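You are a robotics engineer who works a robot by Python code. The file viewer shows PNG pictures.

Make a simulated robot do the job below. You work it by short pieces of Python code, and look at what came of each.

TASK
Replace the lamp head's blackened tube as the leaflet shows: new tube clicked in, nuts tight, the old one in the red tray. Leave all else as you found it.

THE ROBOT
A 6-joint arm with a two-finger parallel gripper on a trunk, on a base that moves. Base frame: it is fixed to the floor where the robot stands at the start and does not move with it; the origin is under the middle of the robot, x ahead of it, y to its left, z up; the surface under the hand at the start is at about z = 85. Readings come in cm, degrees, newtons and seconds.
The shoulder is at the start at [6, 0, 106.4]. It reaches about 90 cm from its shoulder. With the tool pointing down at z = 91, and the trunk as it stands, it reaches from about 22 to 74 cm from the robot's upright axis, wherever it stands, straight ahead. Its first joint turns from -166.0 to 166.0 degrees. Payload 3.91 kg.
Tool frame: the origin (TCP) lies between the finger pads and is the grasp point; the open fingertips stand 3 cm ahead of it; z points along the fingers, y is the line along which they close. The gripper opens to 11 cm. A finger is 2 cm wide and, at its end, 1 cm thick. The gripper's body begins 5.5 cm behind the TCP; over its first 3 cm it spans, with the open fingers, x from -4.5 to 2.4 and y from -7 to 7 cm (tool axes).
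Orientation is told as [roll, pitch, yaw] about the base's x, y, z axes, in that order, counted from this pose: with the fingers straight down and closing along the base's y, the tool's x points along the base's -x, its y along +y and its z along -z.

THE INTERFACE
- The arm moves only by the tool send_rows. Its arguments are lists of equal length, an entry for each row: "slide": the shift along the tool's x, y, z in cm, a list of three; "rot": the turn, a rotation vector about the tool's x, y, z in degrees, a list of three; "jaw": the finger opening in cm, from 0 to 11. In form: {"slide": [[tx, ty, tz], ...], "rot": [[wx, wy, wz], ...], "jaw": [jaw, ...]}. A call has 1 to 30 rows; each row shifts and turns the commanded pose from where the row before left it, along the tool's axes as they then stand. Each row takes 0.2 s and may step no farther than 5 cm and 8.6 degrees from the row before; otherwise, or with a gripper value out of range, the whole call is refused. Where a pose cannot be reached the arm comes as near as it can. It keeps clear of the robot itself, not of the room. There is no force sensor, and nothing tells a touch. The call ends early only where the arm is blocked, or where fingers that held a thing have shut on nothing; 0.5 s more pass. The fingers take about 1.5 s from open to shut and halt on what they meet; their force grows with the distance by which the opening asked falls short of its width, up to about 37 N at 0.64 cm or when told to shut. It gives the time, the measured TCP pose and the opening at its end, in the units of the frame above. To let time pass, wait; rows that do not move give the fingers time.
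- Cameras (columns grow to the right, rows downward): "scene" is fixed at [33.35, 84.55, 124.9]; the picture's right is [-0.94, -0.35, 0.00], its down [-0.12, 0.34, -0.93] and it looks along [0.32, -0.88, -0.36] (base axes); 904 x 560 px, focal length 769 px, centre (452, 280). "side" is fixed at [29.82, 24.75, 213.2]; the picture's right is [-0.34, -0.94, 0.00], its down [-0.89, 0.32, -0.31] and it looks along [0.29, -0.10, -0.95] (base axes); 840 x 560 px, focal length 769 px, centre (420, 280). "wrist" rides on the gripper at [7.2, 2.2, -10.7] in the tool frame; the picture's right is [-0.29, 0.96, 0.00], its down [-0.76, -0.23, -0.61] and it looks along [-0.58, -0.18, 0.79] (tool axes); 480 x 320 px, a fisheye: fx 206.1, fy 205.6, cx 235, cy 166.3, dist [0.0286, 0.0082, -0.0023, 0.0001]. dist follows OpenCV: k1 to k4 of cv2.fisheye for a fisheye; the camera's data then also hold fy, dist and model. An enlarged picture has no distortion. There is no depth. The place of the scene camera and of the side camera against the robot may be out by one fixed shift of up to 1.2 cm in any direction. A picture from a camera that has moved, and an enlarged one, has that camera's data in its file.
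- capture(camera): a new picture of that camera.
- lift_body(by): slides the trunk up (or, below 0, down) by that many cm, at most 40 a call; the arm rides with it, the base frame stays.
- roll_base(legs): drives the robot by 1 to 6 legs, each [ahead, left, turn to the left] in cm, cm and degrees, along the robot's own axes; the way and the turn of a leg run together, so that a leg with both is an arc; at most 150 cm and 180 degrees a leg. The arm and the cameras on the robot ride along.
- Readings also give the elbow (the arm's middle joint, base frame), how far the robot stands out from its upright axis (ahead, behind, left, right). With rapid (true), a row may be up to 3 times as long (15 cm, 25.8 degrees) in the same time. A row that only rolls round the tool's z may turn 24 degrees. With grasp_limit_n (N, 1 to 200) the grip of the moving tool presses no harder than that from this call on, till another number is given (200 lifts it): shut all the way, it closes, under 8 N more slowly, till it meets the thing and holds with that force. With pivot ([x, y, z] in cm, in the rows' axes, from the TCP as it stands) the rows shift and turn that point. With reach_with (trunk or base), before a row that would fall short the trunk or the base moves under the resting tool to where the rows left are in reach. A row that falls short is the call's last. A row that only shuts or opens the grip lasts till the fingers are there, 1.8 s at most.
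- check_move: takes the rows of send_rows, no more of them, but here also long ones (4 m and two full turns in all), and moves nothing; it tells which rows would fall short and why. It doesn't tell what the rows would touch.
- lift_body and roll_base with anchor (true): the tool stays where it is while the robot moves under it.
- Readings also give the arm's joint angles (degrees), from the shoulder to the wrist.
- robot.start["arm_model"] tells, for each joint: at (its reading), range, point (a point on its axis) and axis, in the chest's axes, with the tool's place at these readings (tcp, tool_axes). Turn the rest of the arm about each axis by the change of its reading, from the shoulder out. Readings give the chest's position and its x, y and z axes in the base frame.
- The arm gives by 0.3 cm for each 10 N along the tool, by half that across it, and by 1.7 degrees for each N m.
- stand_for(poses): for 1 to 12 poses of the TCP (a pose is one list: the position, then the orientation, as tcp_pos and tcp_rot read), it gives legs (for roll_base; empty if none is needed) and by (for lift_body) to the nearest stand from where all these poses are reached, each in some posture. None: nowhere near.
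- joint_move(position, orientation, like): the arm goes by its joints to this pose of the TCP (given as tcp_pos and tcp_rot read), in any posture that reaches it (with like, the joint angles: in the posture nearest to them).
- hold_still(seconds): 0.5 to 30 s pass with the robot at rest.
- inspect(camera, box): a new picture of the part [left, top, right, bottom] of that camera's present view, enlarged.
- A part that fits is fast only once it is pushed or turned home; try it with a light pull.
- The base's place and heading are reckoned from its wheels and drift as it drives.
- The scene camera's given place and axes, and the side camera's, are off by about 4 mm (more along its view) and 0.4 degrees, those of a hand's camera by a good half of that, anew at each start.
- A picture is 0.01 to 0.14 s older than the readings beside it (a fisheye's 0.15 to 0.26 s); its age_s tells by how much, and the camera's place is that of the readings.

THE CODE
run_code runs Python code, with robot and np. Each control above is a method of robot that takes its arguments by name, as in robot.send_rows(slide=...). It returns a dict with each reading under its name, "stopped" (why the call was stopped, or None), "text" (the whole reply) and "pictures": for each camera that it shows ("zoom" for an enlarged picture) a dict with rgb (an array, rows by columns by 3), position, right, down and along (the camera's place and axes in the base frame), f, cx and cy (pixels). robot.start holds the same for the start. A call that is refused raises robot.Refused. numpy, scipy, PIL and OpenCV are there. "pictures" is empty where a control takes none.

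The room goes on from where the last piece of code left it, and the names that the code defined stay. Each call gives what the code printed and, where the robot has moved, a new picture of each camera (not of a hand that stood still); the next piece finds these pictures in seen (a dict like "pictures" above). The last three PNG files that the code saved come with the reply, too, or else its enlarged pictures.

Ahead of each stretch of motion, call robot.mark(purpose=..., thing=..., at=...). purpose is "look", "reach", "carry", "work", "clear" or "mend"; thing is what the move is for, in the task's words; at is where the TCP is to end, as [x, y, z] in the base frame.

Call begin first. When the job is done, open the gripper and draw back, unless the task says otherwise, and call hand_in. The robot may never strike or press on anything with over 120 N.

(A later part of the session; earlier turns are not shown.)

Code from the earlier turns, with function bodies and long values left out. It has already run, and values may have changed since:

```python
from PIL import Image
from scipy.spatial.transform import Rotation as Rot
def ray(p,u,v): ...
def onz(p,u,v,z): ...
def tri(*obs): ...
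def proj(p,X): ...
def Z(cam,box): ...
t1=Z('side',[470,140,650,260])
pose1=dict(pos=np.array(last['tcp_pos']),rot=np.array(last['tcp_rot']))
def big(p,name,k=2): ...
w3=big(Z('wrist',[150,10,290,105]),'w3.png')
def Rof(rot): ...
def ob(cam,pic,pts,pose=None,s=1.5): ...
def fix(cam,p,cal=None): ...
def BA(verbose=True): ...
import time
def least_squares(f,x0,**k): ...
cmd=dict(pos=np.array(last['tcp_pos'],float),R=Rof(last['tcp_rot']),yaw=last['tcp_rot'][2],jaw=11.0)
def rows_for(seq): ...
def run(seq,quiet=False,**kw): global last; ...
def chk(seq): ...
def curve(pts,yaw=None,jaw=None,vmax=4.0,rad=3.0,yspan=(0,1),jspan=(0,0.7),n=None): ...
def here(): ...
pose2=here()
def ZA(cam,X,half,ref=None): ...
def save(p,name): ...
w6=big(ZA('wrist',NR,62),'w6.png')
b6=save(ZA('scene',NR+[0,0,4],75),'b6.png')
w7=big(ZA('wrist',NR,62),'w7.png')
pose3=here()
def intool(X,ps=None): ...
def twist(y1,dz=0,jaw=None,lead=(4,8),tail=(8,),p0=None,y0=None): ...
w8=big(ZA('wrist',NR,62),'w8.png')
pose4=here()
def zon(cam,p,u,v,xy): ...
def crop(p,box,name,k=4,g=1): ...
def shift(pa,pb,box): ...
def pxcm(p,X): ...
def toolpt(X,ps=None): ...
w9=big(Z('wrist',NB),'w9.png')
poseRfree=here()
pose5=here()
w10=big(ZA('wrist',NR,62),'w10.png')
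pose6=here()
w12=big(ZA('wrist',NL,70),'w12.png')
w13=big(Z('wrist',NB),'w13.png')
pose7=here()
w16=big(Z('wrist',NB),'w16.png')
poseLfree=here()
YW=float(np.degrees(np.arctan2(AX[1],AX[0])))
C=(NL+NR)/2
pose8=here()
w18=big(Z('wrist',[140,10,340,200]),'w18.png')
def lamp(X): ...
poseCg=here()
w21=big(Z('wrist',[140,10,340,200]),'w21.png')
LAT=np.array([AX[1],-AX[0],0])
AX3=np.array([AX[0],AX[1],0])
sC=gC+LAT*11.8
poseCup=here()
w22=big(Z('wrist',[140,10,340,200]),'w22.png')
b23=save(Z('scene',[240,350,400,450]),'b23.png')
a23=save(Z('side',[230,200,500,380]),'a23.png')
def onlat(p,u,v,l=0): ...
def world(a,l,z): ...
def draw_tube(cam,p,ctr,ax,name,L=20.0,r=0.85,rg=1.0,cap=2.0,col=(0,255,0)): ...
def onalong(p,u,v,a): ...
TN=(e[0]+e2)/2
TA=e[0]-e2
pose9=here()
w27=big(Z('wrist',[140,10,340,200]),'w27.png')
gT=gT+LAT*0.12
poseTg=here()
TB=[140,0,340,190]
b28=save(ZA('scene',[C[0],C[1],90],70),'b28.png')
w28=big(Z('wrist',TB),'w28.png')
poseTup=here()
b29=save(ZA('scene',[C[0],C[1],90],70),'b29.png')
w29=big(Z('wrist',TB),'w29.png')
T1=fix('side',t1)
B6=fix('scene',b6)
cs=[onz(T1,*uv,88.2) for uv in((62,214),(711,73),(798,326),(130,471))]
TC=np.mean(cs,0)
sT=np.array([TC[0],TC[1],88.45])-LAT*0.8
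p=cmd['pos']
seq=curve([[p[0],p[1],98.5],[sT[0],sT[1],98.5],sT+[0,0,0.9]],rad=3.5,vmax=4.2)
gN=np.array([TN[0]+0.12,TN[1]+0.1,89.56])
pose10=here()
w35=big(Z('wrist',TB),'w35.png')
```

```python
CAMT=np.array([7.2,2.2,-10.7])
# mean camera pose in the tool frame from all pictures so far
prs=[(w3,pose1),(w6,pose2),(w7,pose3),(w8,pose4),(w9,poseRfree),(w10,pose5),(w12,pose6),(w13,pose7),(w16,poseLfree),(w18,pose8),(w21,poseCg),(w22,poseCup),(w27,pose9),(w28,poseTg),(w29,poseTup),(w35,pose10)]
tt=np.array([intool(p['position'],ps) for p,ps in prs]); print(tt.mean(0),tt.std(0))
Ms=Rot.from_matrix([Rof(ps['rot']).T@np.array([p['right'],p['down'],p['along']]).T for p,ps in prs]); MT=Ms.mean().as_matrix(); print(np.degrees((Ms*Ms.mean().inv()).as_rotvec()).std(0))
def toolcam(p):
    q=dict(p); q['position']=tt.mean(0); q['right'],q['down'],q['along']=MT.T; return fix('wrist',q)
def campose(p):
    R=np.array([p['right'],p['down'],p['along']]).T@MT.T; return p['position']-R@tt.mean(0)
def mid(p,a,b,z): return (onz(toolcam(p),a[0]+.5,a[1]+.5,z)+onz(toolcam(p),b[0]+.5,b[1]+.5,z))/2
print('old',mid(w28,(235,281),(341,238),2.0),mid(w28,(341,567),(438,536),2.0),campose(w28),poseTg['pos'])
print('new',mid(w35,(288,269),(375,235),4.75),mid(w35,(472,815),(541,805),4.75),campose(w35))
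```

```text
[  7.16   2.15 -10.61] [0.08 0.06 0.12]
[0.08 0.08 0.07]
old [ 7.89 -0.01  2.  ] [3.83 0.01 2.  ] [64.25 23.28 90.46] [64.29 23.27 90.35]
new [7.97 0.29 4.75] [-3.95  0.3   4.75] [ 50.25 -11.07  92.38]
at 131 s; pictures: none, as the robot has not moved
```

```python
gN=gN-LAT*0.28-AX3*0.05; gN[2]=89.47
robot.mark(purpose='reach',thing='new tube',at=list(gN))
run(curve([gN+[0,0,1.8],gN],vmax=1.0,rad=0.4)+[(gN,YW,0)],grasp_limit_n=22)
w36=big(Z('wrist',TB),'w36.png')
Image.fromarray((w36['rgb']//2+w28['rgb']//2)).save('o1.png')
```

```text
t 133.0 pos [50.08, -10.99, 89.43] err [ 0.1  -0.08 -0.04] rot [-0.1, 0.0, 83.0] cmd yaw 82.9 w 1.67 j [31.8, 33.9, 0.0, 107.8, 0.1, 38.2, -114.7]
at 133 s; pictures: scene, wrist, side, w36.png, o1.png
```

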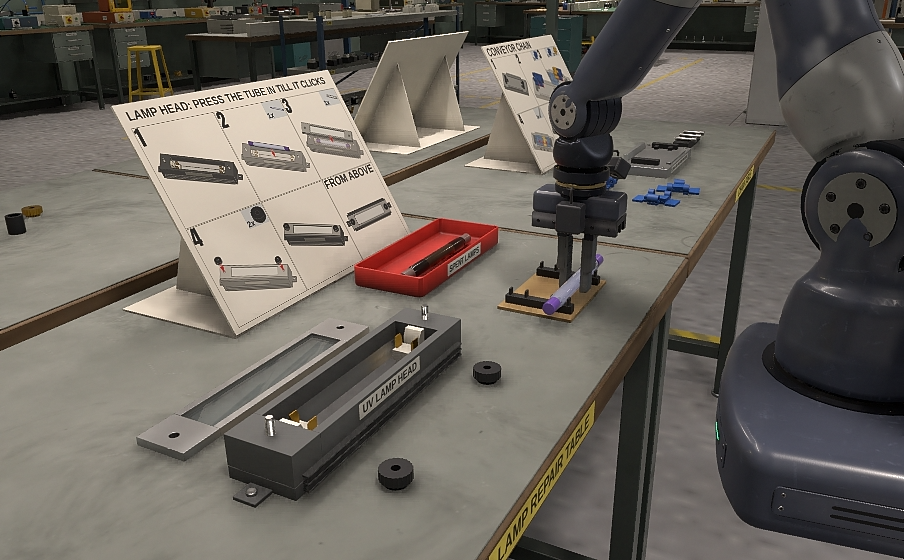

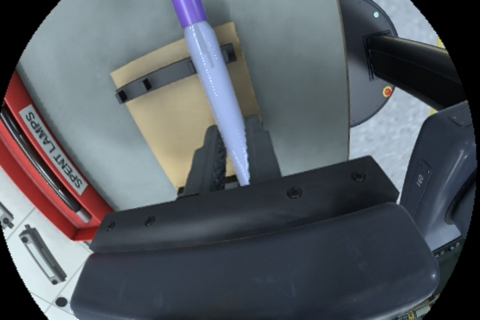

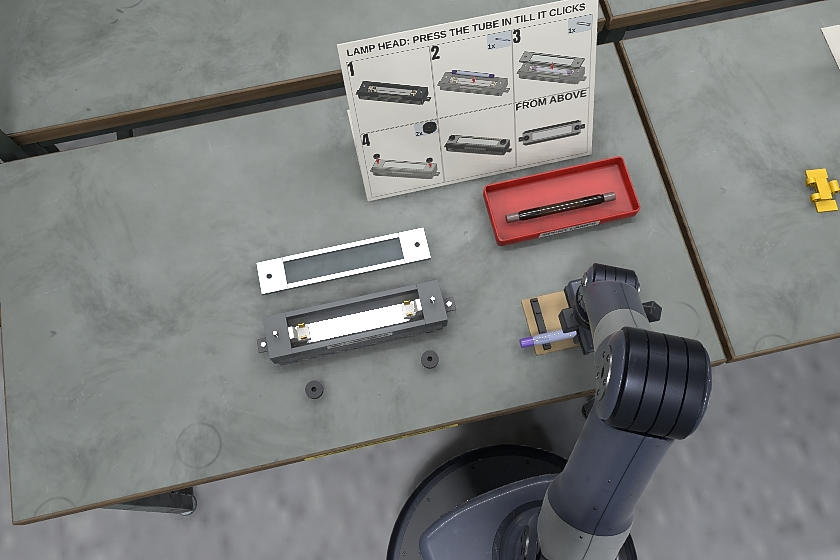

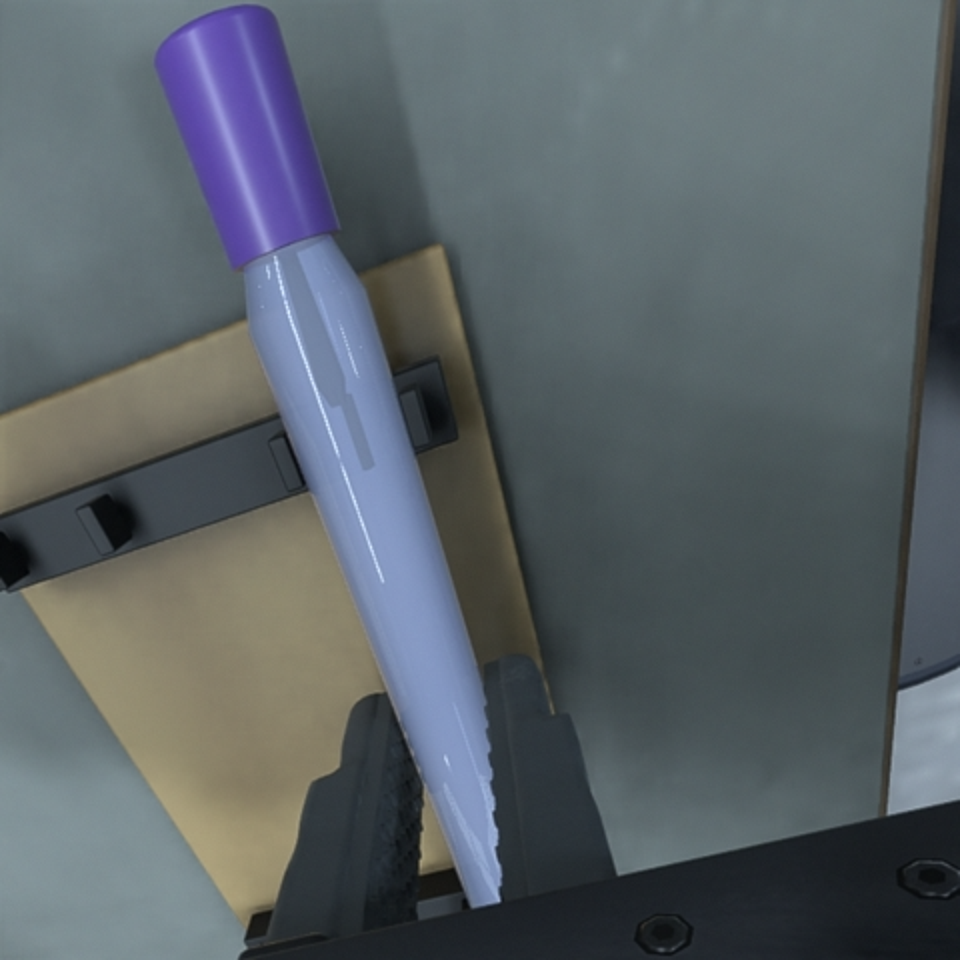

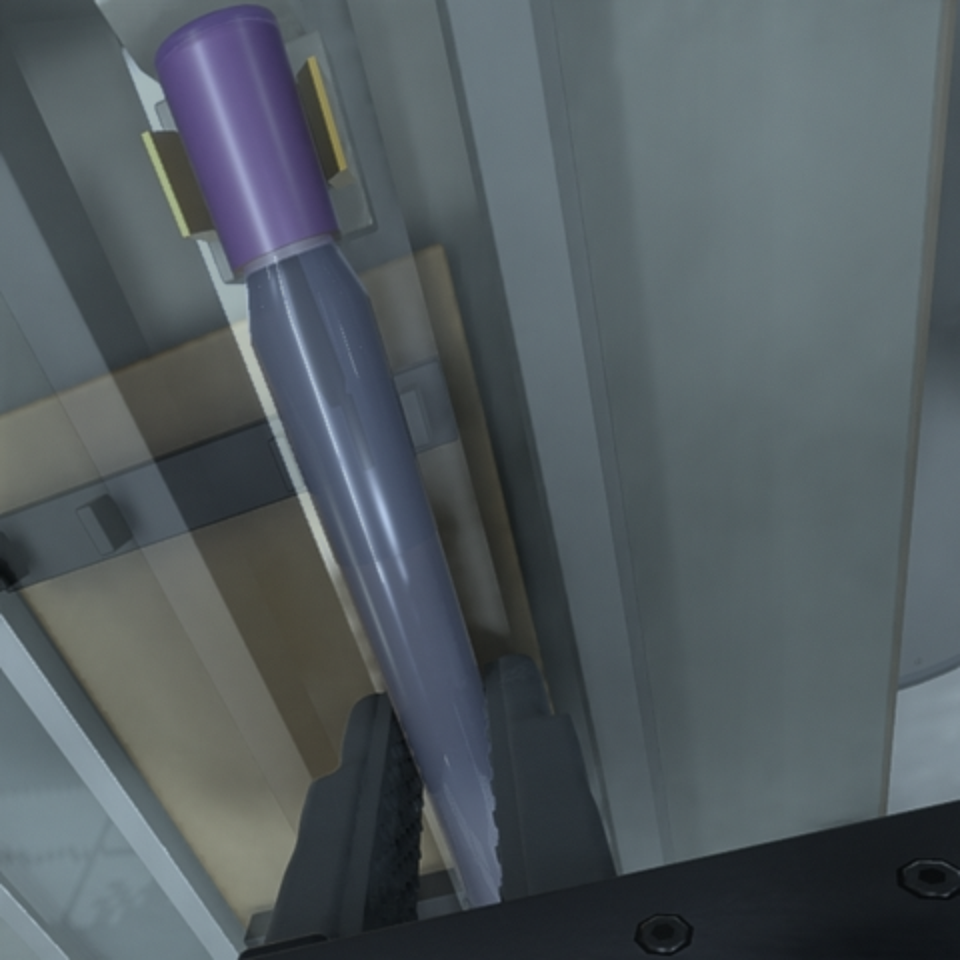

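```python
gI=gT+AX3*0.11-LAT*0.03
robot.mark(purpose='carry',thing='new tube',at=list(gI))
run(curve([[gN[0],gN[1],98],[gI[0],gI[1],98],gI+[0,0,2.6]],rad=3.5,vmax=4.0))
pose11=here(); b37=save(ZA('scene',[C[0],C[1],90],70),'b37.png'); w37=big(Z('wrist',TB),'w37.png')
Image.fromarray((w37['rgb']//2+w29['rgb']//2)).save('o1.png'); Image.fromarray((b37['rgb']//2+b29['rgb']//2)).save('o2.png')
```

```text
t 138.1 pos [64.52, 23.4, 93.07] err [-0.02 -0.21  0.05] rot [-0.1, 0.1, 83.0] cmd yaw 82.9 w 1.67 j [-18.5, 42.0, 0.0, 83.3, 0.0, 54.8, -64.4]
at 138 s; pictures: scene, wrist, side, w37.png, o1.png, o2.png
```

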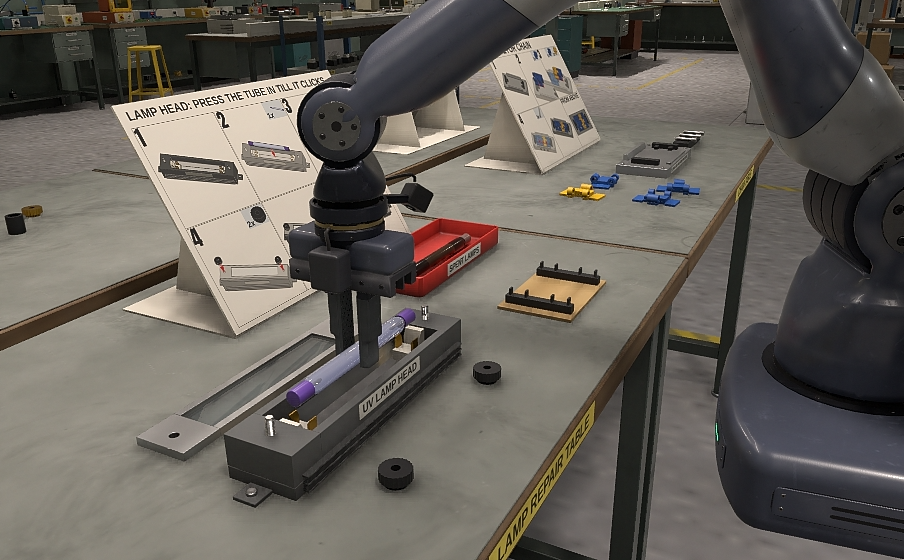

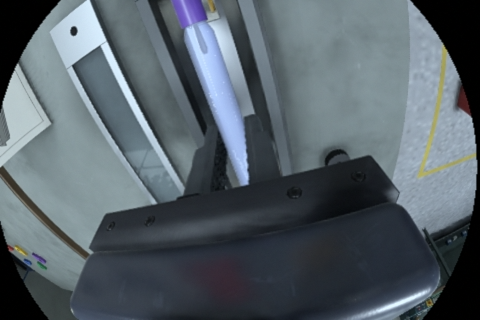

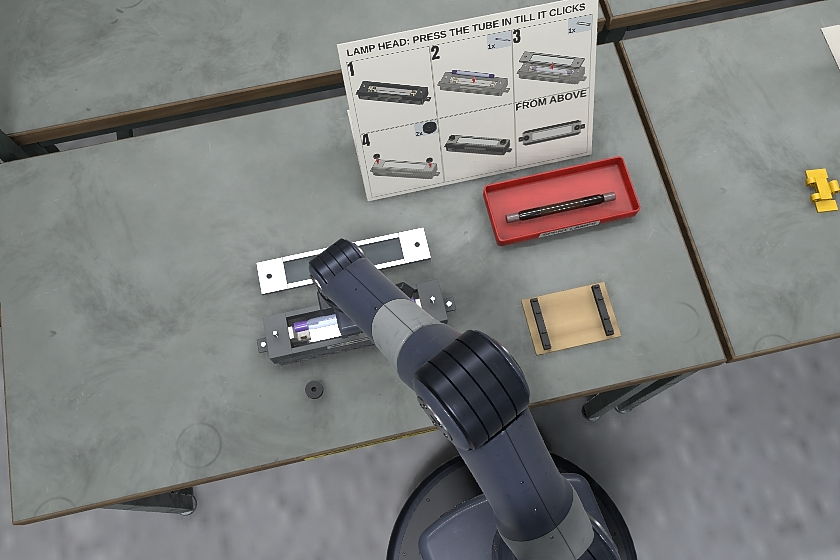

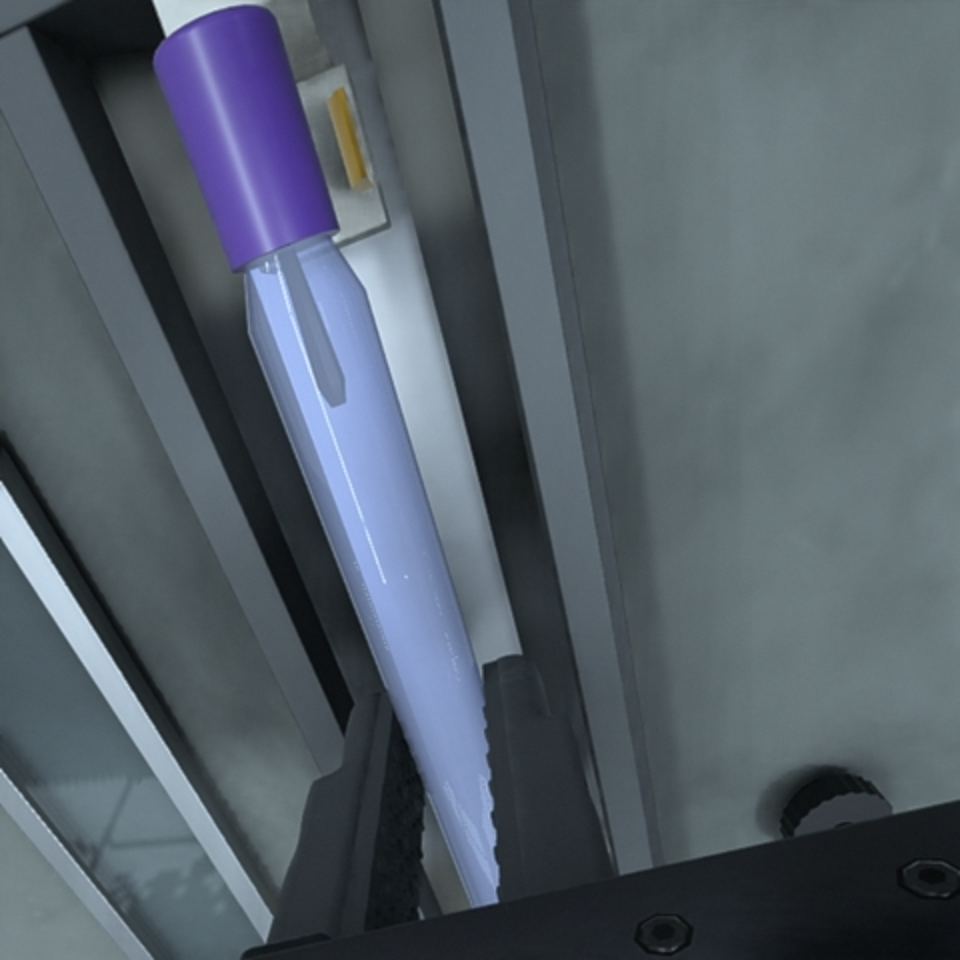

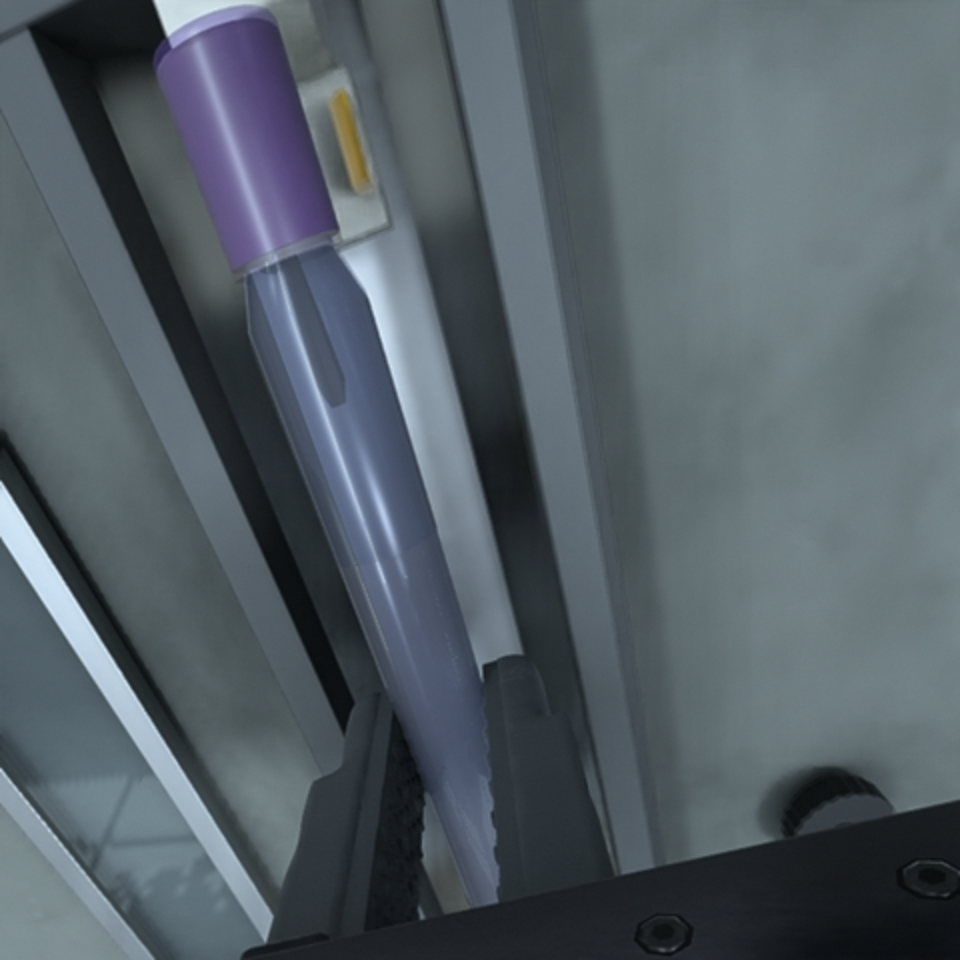

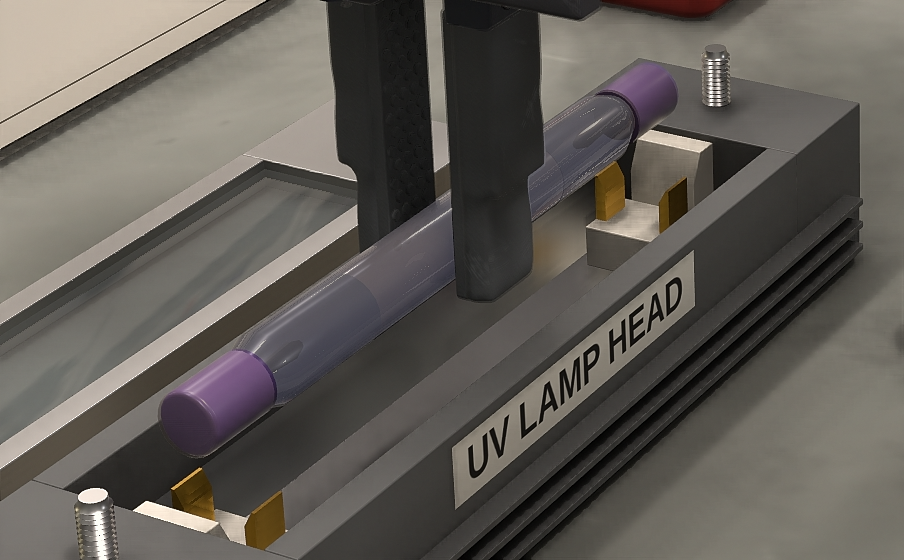

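```python
zt=93.07
ys=[onz(toolcam(w37),u+.5,v+.5,zt-89.44) for u,v in((28,27),(440,0),(345,735))]; print(ys)
lat=(ys[0][1]+ys[1][1])/2; print('centre of trough in tool y',lat)
gI=gI-LAT*float(np.clip(lat,-0.12,0.12))+AX3*0.05; gI[2]=90.32
robot.mark(purpose='work',thing='new tube (press into clips)',at=list(gI-[0,0,0.45]))
run([(gI+[0,0,z],YW,0) for z in (2.45,2.0,1.5,1.1,0.8,0.5,0.25,0,-0.2,-0.35,-0.45)])
b38=save(Z('scene',[240,350,400,450]),'b38.png'); b39=save(ZA('scene',[C[0],C[1],90],70),'b39.png'); w38=big(Z('wrist',TB),'w38.png')
```

```text
[array([11.26, -2.58,  3.63]), array([9.88, 2.81, 3.63]), array([-0.06, -2.57,  3.63])]
centre of trough in tool y 0.11436100149502537
t 140.5 pos [64.41, 23.63, 90.59] err [-0.03 -0.04  0.72] rot [-0.2, 0.1, 82.9] cmd yaw 82.9 w 1.67 j [-18.8, 44.8, 0.0, 84.1, -0.1, 51.1, -64.0]
at 141 s; pictures: scene, wrist, side, b38.png, b39.png, w38.png
```

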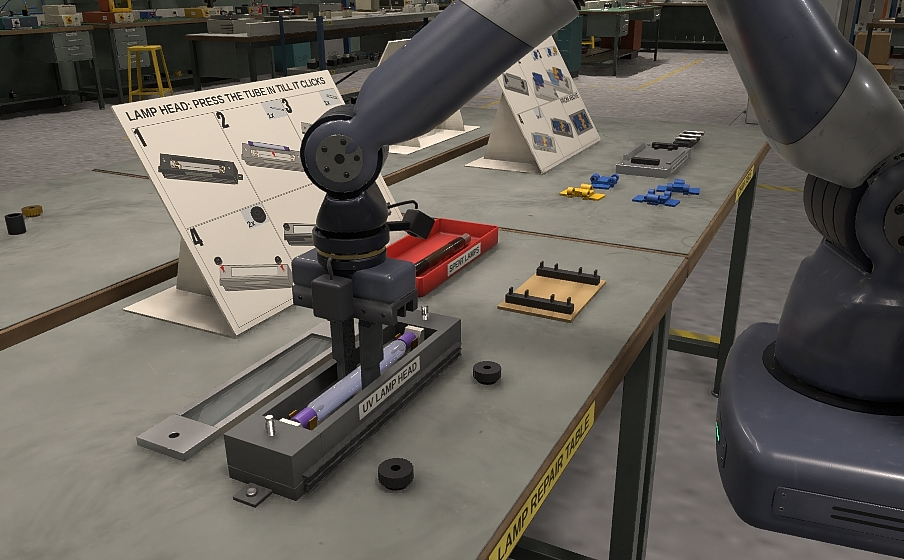

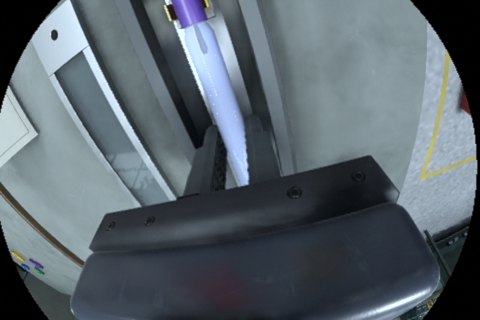

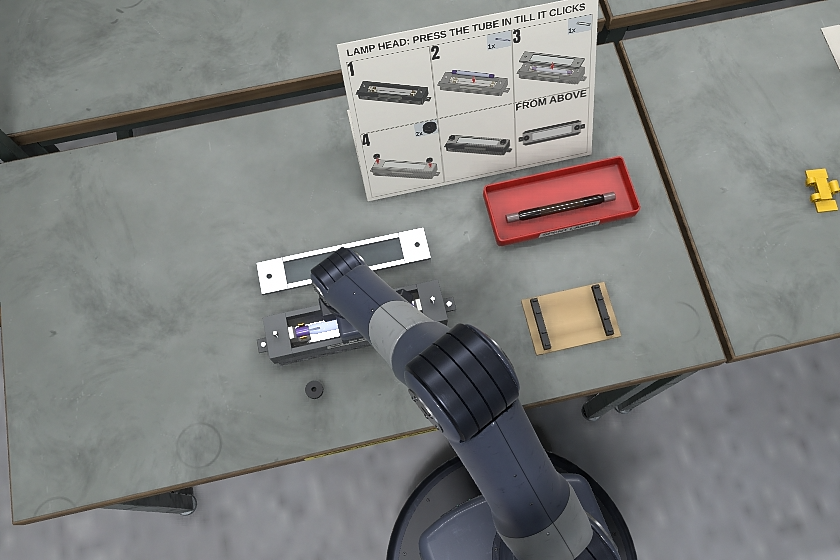

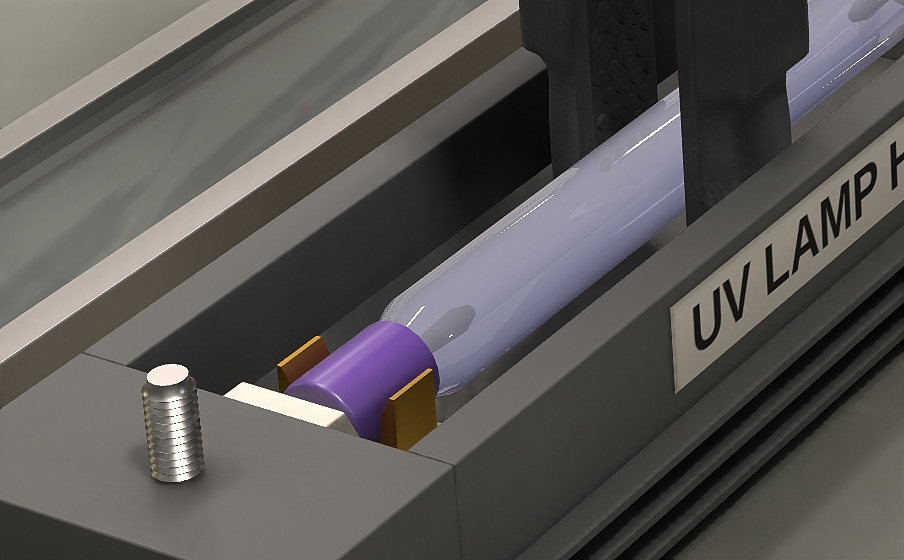

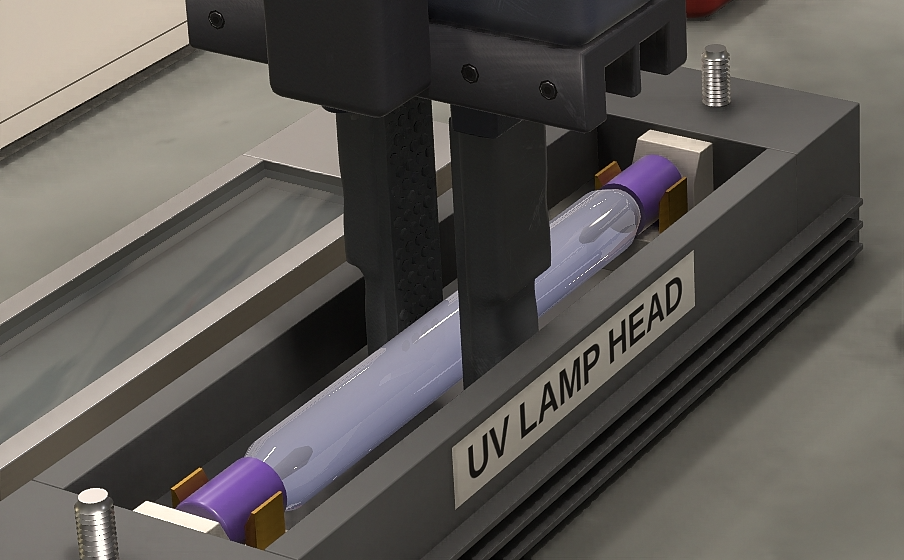

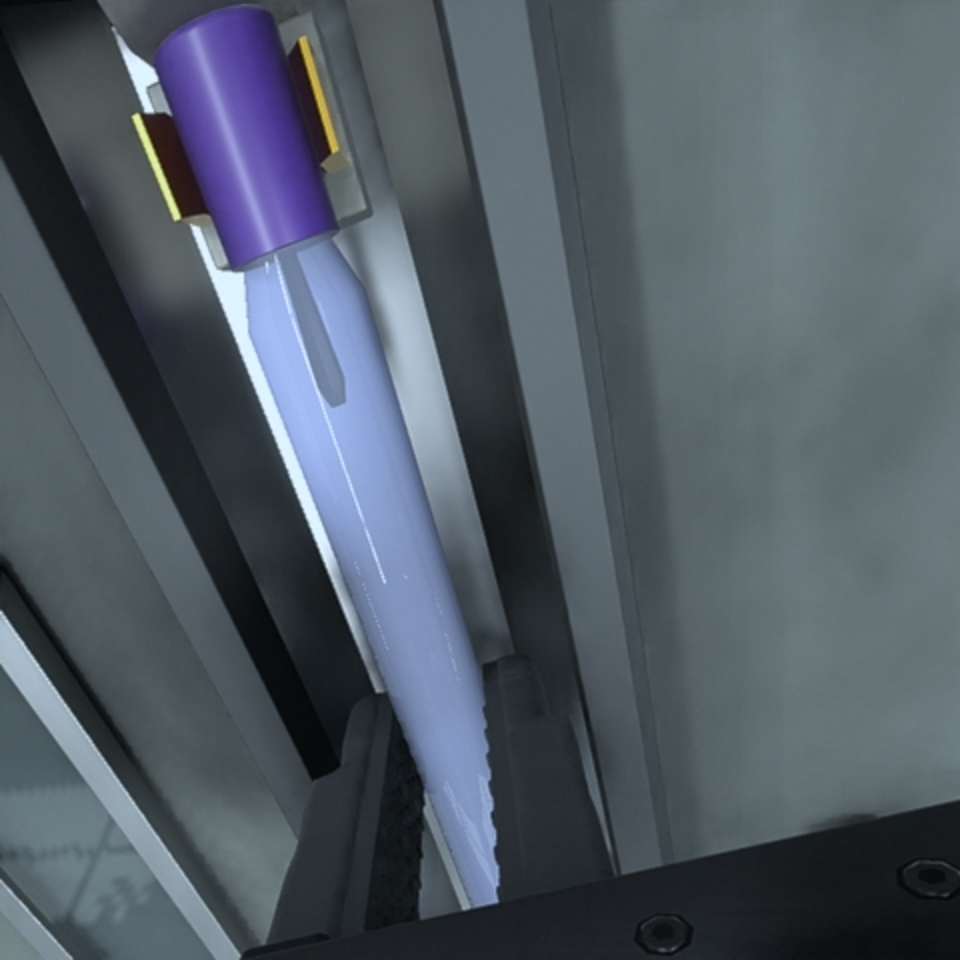

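```python
robot.mark(purpose='work',thing='new tube (light pull to check)',at=[gI[0],gI[1],90.6])
run([(np.array([gI[0],gI[1],z]),YW,0) for z in (90.05,90.3,90.5,90.6)])
b40=save(Z('scene',[240,350,400,450]),'b40.png'); b41=save(ZA('scene',[C[0],C[1],90],70),'b41.png'); w40=big(Z('wrist',TB),'w40.png')
print('capL',shift(b38,b40,(335,305,425,365)),'px/cm',pxcm(b38,world(9,0,88.4)))
print('capR',shift(b39,b41,(615,150,680,180)),'grip',shift(b39,b41,(440,50,570,110)),'px/cm',pxcm(b39,world(0,0,88.4)))
```

```text
t 141.4 pos [64.29, 23.42, 90.51] err [-0.15 -0.25 -0.09] rot [-0.1, 0.1, 82.9] cmd yaw 82.9 w 1.67 j [-18.7, 44.6, 0.0, 84.2, -0.1, 51.2, -64.0]
capL (np.float32(1.006897), np.float32(-2.9285889), 0.9911096096038818) px/cm 55.14147027246486
capR (np.float32(0.25238037), np.float32(-1.5695801), 0.9745961427688599) grip (np.float32(-0.1373291), np.float32(-1.9321213), 0.9743253588676453) px/cm 36.32416653432665
at 141 s; pictures: scene, wrist, side, b40.png, b41.png, w40.png
```

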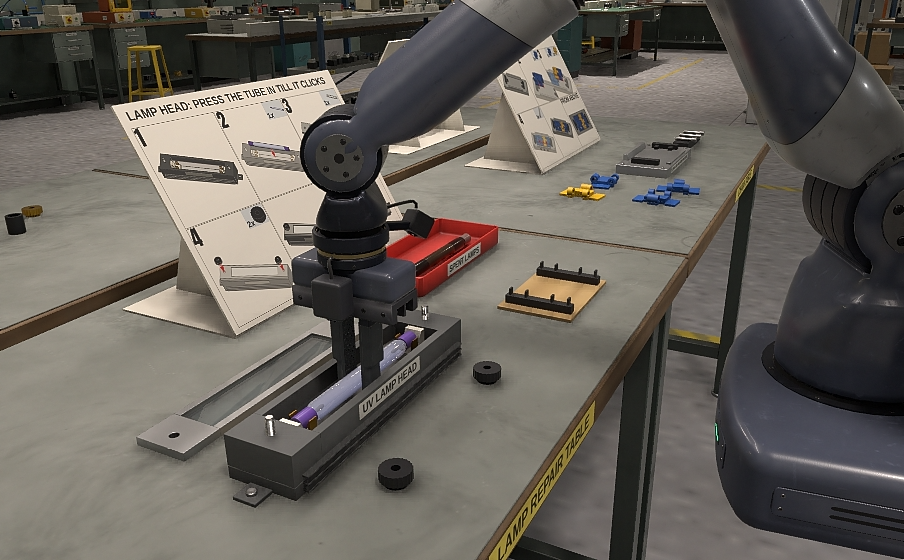

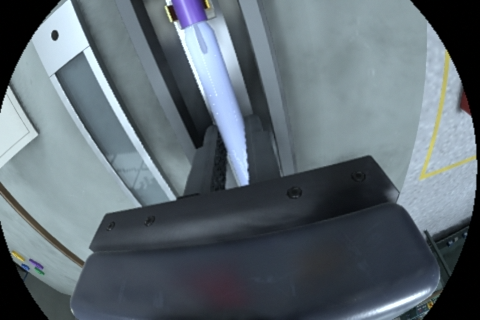

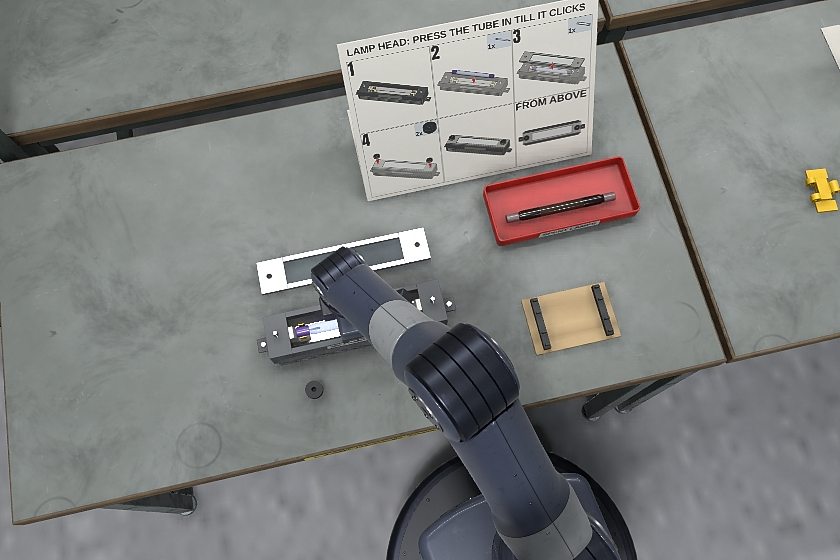

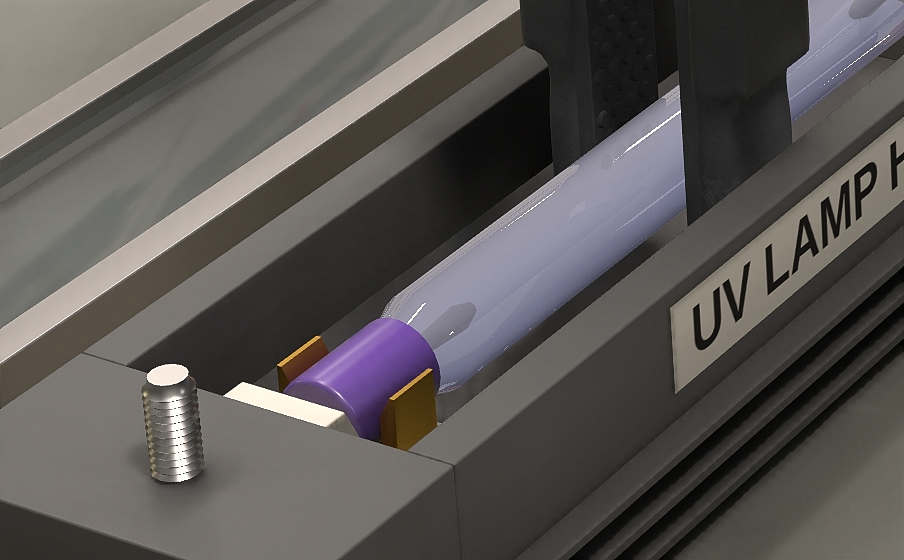

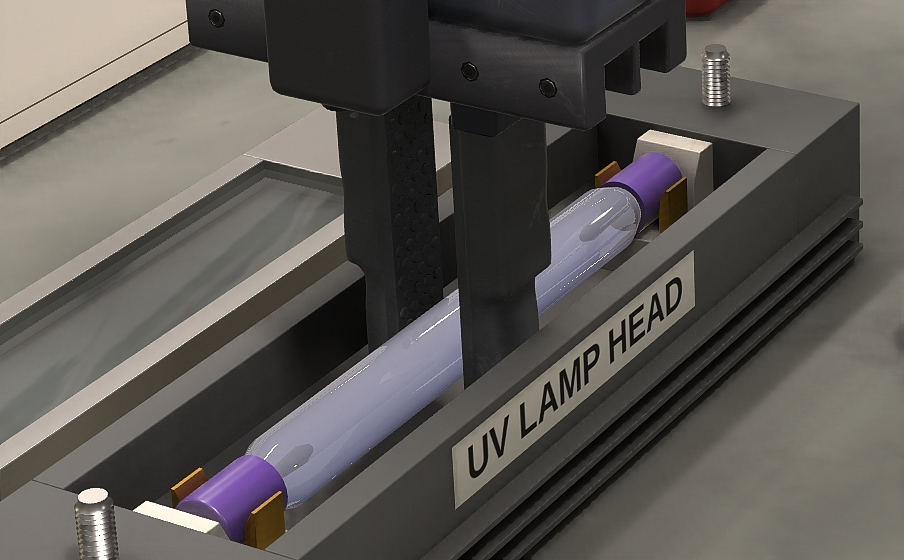

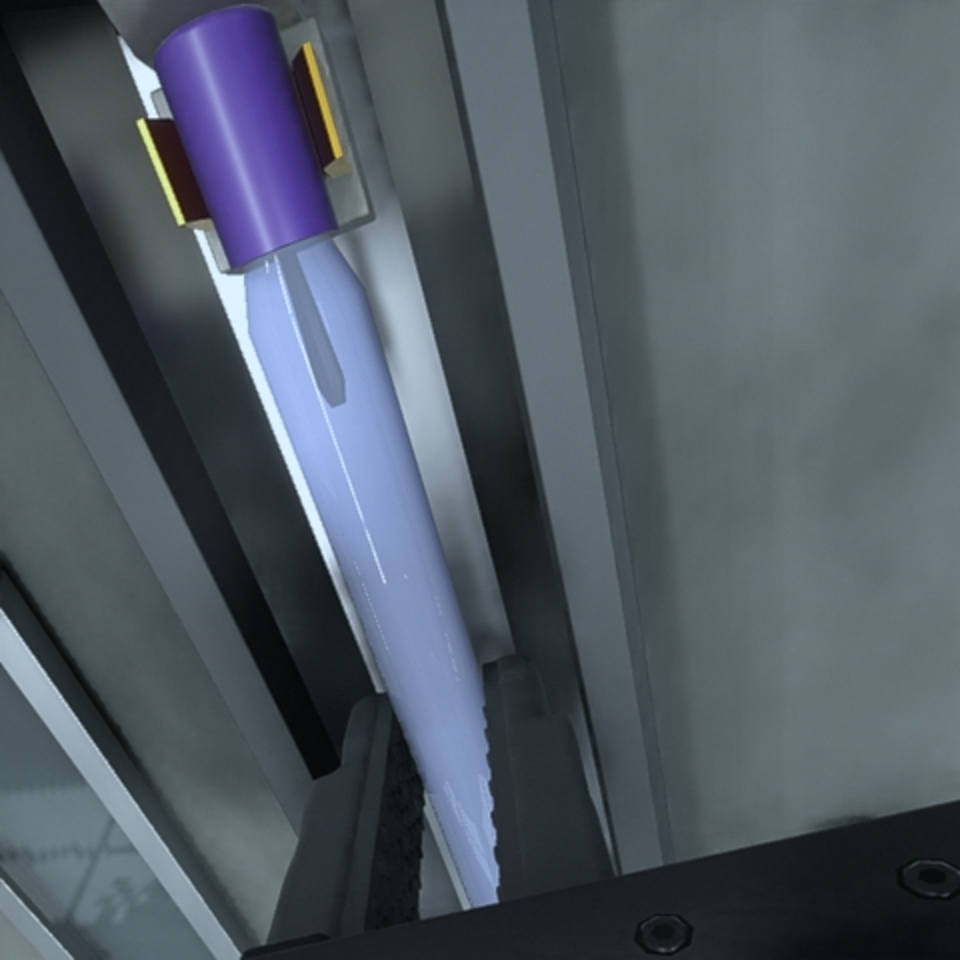

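```python
print('grip now vs at old grasp (cmd 90.42)',shift(b28,b41,(440,50,570,110)))
f=fix('scene',b41); X=world(1.5,-3,97)
print('px per cm: up',proj(f,X+[0,0,1])-proj(f,X),'along',proj(f,X+AX3)-proj(f,X),'lat',proj(f,X+LAT)-proj(f,X))
print('step',shift(b37,b41,(330,110,375,175)), proj(f,world(0,2.3,92.6)-[0,0,2.42])-proj(f,world(0,2.3,92.6)))
Image.fromarray((b40['rgb']//2+b23['rgb']//2)).save('o1.png'); Image.fromarray((b41['rgb']//2+b28['rgb']//2)).save('o2.png')
```

```text
grip now vs at old grasp (cmd 90.42) (np.float32(-3.6221619), np.float32(1.0192757), 0.9527928829193115)
px per cm: up [ -2.03 -40.72] along [-24.26  15.77] lat [-36.93  -7.61]
step (np.float32(1.8923645), np.float32(1.1213989), 0.825722336769104) [ 6.14 89.07]
at 141 s; pictures: o1.png, o2.png
```

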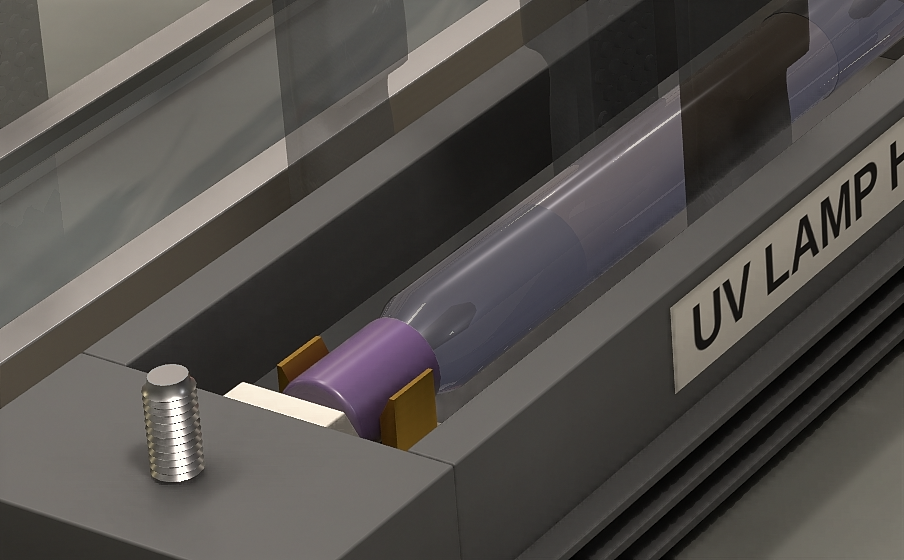

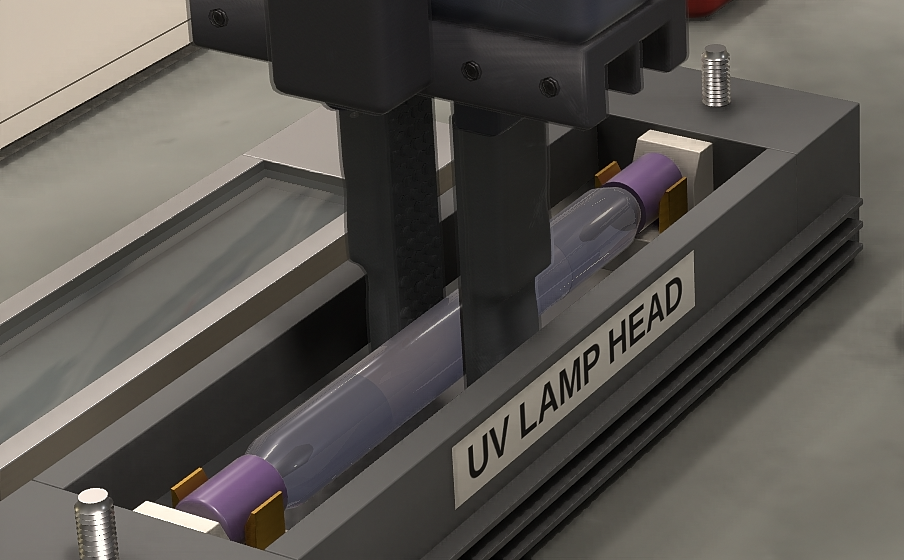

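```python
run([(np.array([gI[0],gI[1],90.73]),YW,0)])
b42=Z('scene',[240,350,400,450]); b43=save(ZA('scene',[C[0],C[1],90],70),'b43.png')
print('capL',shift(b40,b42,(335,305,425,365)))
print('capR',shift(b41,b43,(615,150,680,180)),'grip',shift(b41,b43,(440,50,570,110)))
```

```text
t 141.7 pos [64.29, 23.42, 90.51] err [-0.15 -0.25 -0.22] rot [-0.1, 0.1, 82.9] cmd yaw 82.9 w 1.67 j [-18.8, 44.6, 0.0, 84.2, -0.1, 51.2, -64.0]
capL (np.float32(0.0073547363), np.float32(0.011444092), 0.9993038177490234)
capR (np.float32(-0.006652832), np.float32(-0.028808594), 0.9992886185646057) grip (np.float32(-0.08618164), np.float32(0.031784058), 0.9880228042602539)
at 142 s; pictures: scene, wrist, side, b43.png
```

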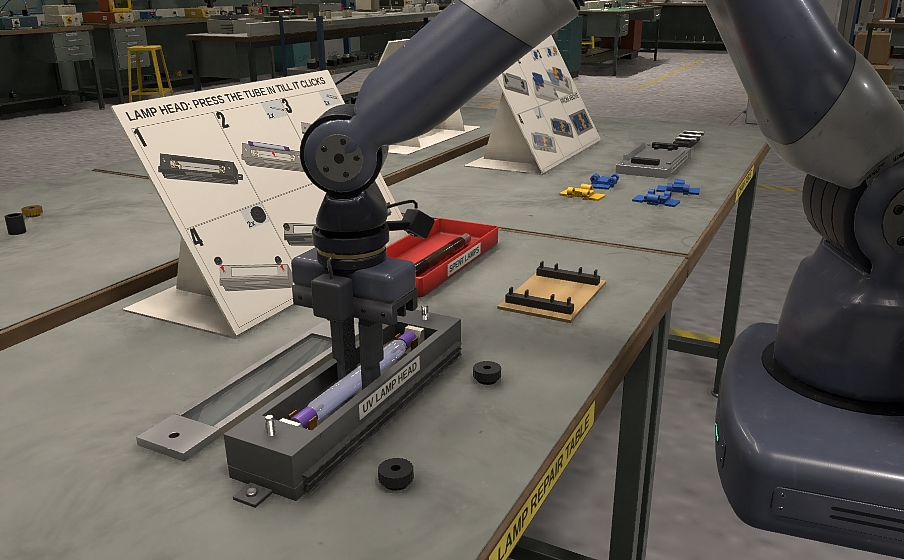

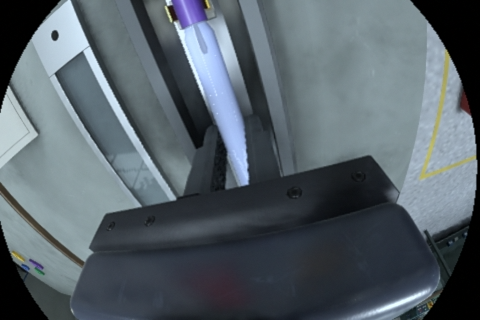

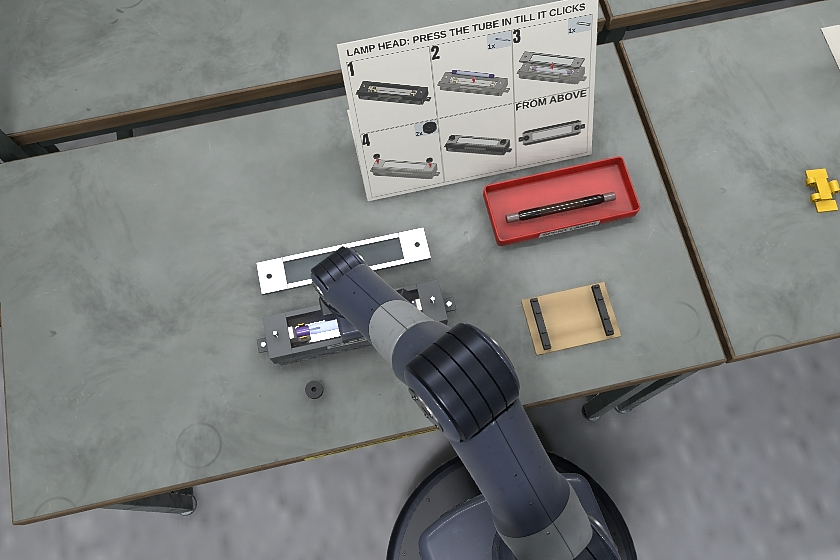

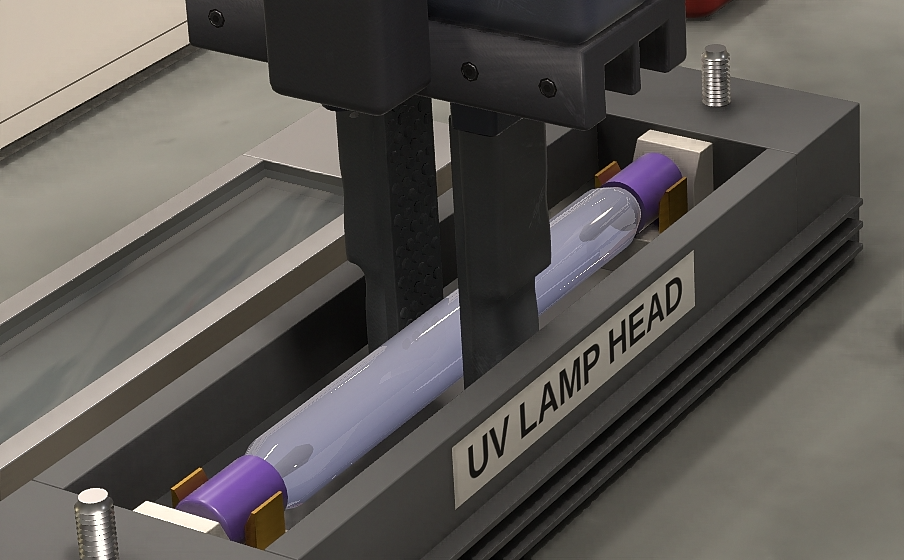

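```python
time.sleep(0.4)
b44=Z('scene',[240,350,400,450]); s=shift(b40,b44,(335,305,425,365)); print('capL',s, robot.capture(camera='wrist')['text'][:60])
if abs(s[1])<1.5:
    robot.mark(purpose='clear',thing='new tube',at=[gI[0],gI[1],95])
    run([(cmd['pos'],YW,2.6)])
    b45=save(ZA('scene',[C[0],C[1],90],70),'b45.png')
    print('capR',shift(b41,b45,(615,150,680,180)),'grip',shift(b41,b45,(440,50,570,110)))
```

```text
capL (np.float32(0.0070495605), np.float32(0.010894775), 0.9993080496788025) taken
t 142.5 pos [64.5, 23.66, 90.74] err [ 0.06 -0.01  0.01] rot [0.1, 0.1, 82.9] cmd yaw 82.9 w 2.55 j [-18.9, 44.5, 0.0, 83.8, -0.1, 51.7, -63.9]
capR (np.float32(0.15441895), np.float32(0.24853516), 0.990269124507904) grip (np.float32(9.905884), np.float32(-4.7608604), 0.7962457537651062)
at 143 s; pictures: scene, wrist, side, b45.png
```

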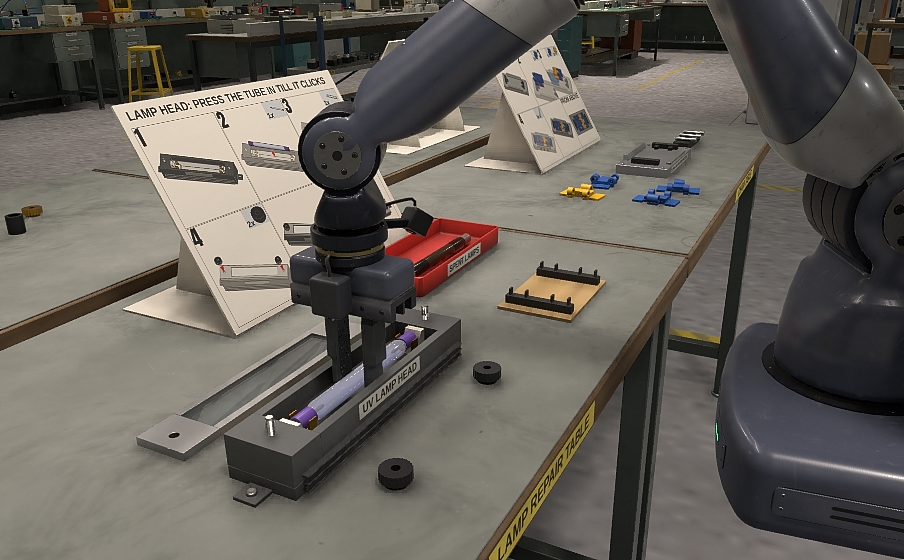

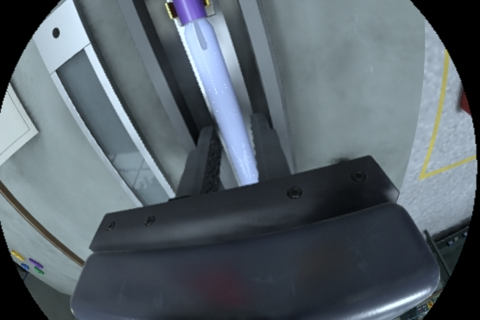

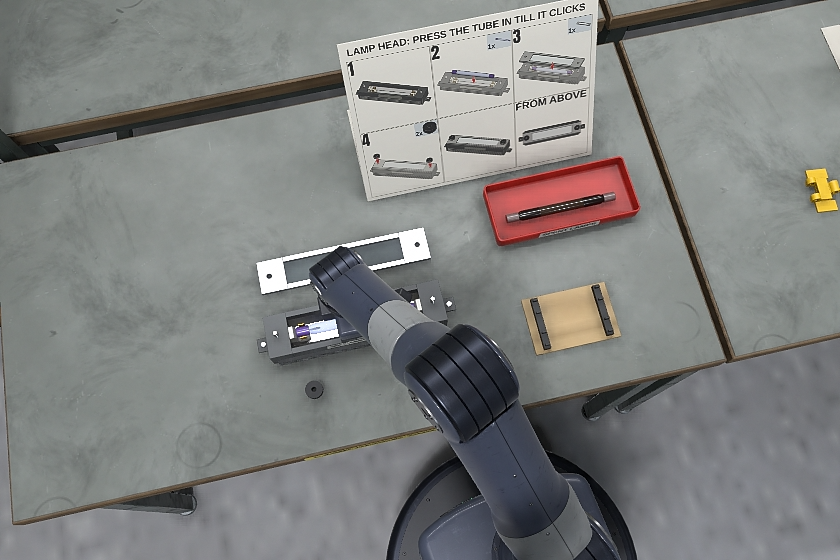

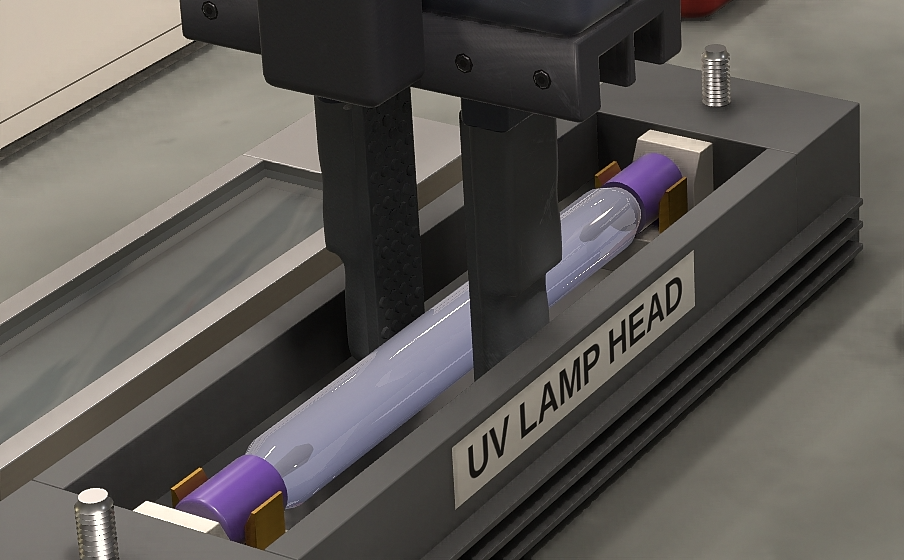

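```python
print('cover holes',[lamp(onz(fix('side',a23),u,v,85.94)) for u,v in((122.5,237.5),(583,138.5))], lamp(sC))
robot.mark(purpose='reach',thing='cover',at=list(sC))
p=cmd['pos']
seq=curve([[p[0],p[1],96.5],[sC[0],sC[1],96.5],sC+[0,0,0.02]],rad=2.5,vmax=2.8,jaw=7.4,jspan=(0.3,0.58))
for s in seq: print(lamp(s[0]),round(s[2],1))
run(seq+[(seq[-1][0],YW,0)],grasp_limit_n=30)
w46=big(Z('wrist',[140,10,340,200]),'w46.png'); Image.fromarray((w46['rgb']//2+w22['rgb']//2)).save('o1.png')
b46=save(Z('scene',[240,290,490,445]),'b46.png')
```

```text
cover holes [array([13.14, 11.7 , 85.94]), array([-13.19,  11.76,  85.94])] [ 0.   11.8  88.08]
[ 0.27  0.02 91.03] 2.6
[ 0.27  0.02 91.92] 2.6
[ 0.27  0.02 93.35] 2.6
[ 0.26  0.23 95.23] 2.6
[ 0.22  2.01 96.47] 3.6
[ 0.16  4.55 96.5 ] 4.8
[ 0.1   7.23 96.5 ] 6.0
[ 0.04  9.9  96.45] 7.4
[ 0.  11.7 94.9] 7.4
[ 0.   11.8  92.63] 7.4
[ 0.   11.8  90.72] 7.4
[ 0.   11.8  89.29] 7.4
[ 0.  11.8 88.4] 7.4
[ 0.  11.8 88.1] 7.4
t 146.5 pos [75.92, 21.83, 88.02] err [-0.17 -0.11 -0.08] rot [0.0, 0.1, 82.9] cmd yaw 82.9 w 5.87 j [-13.6, 60.3, 0.0, 57.6, -0.2, 62.0, -69.2]
at 147 s; pictures: scene, wrist, side, w46.png, o1.png, b46.png
```

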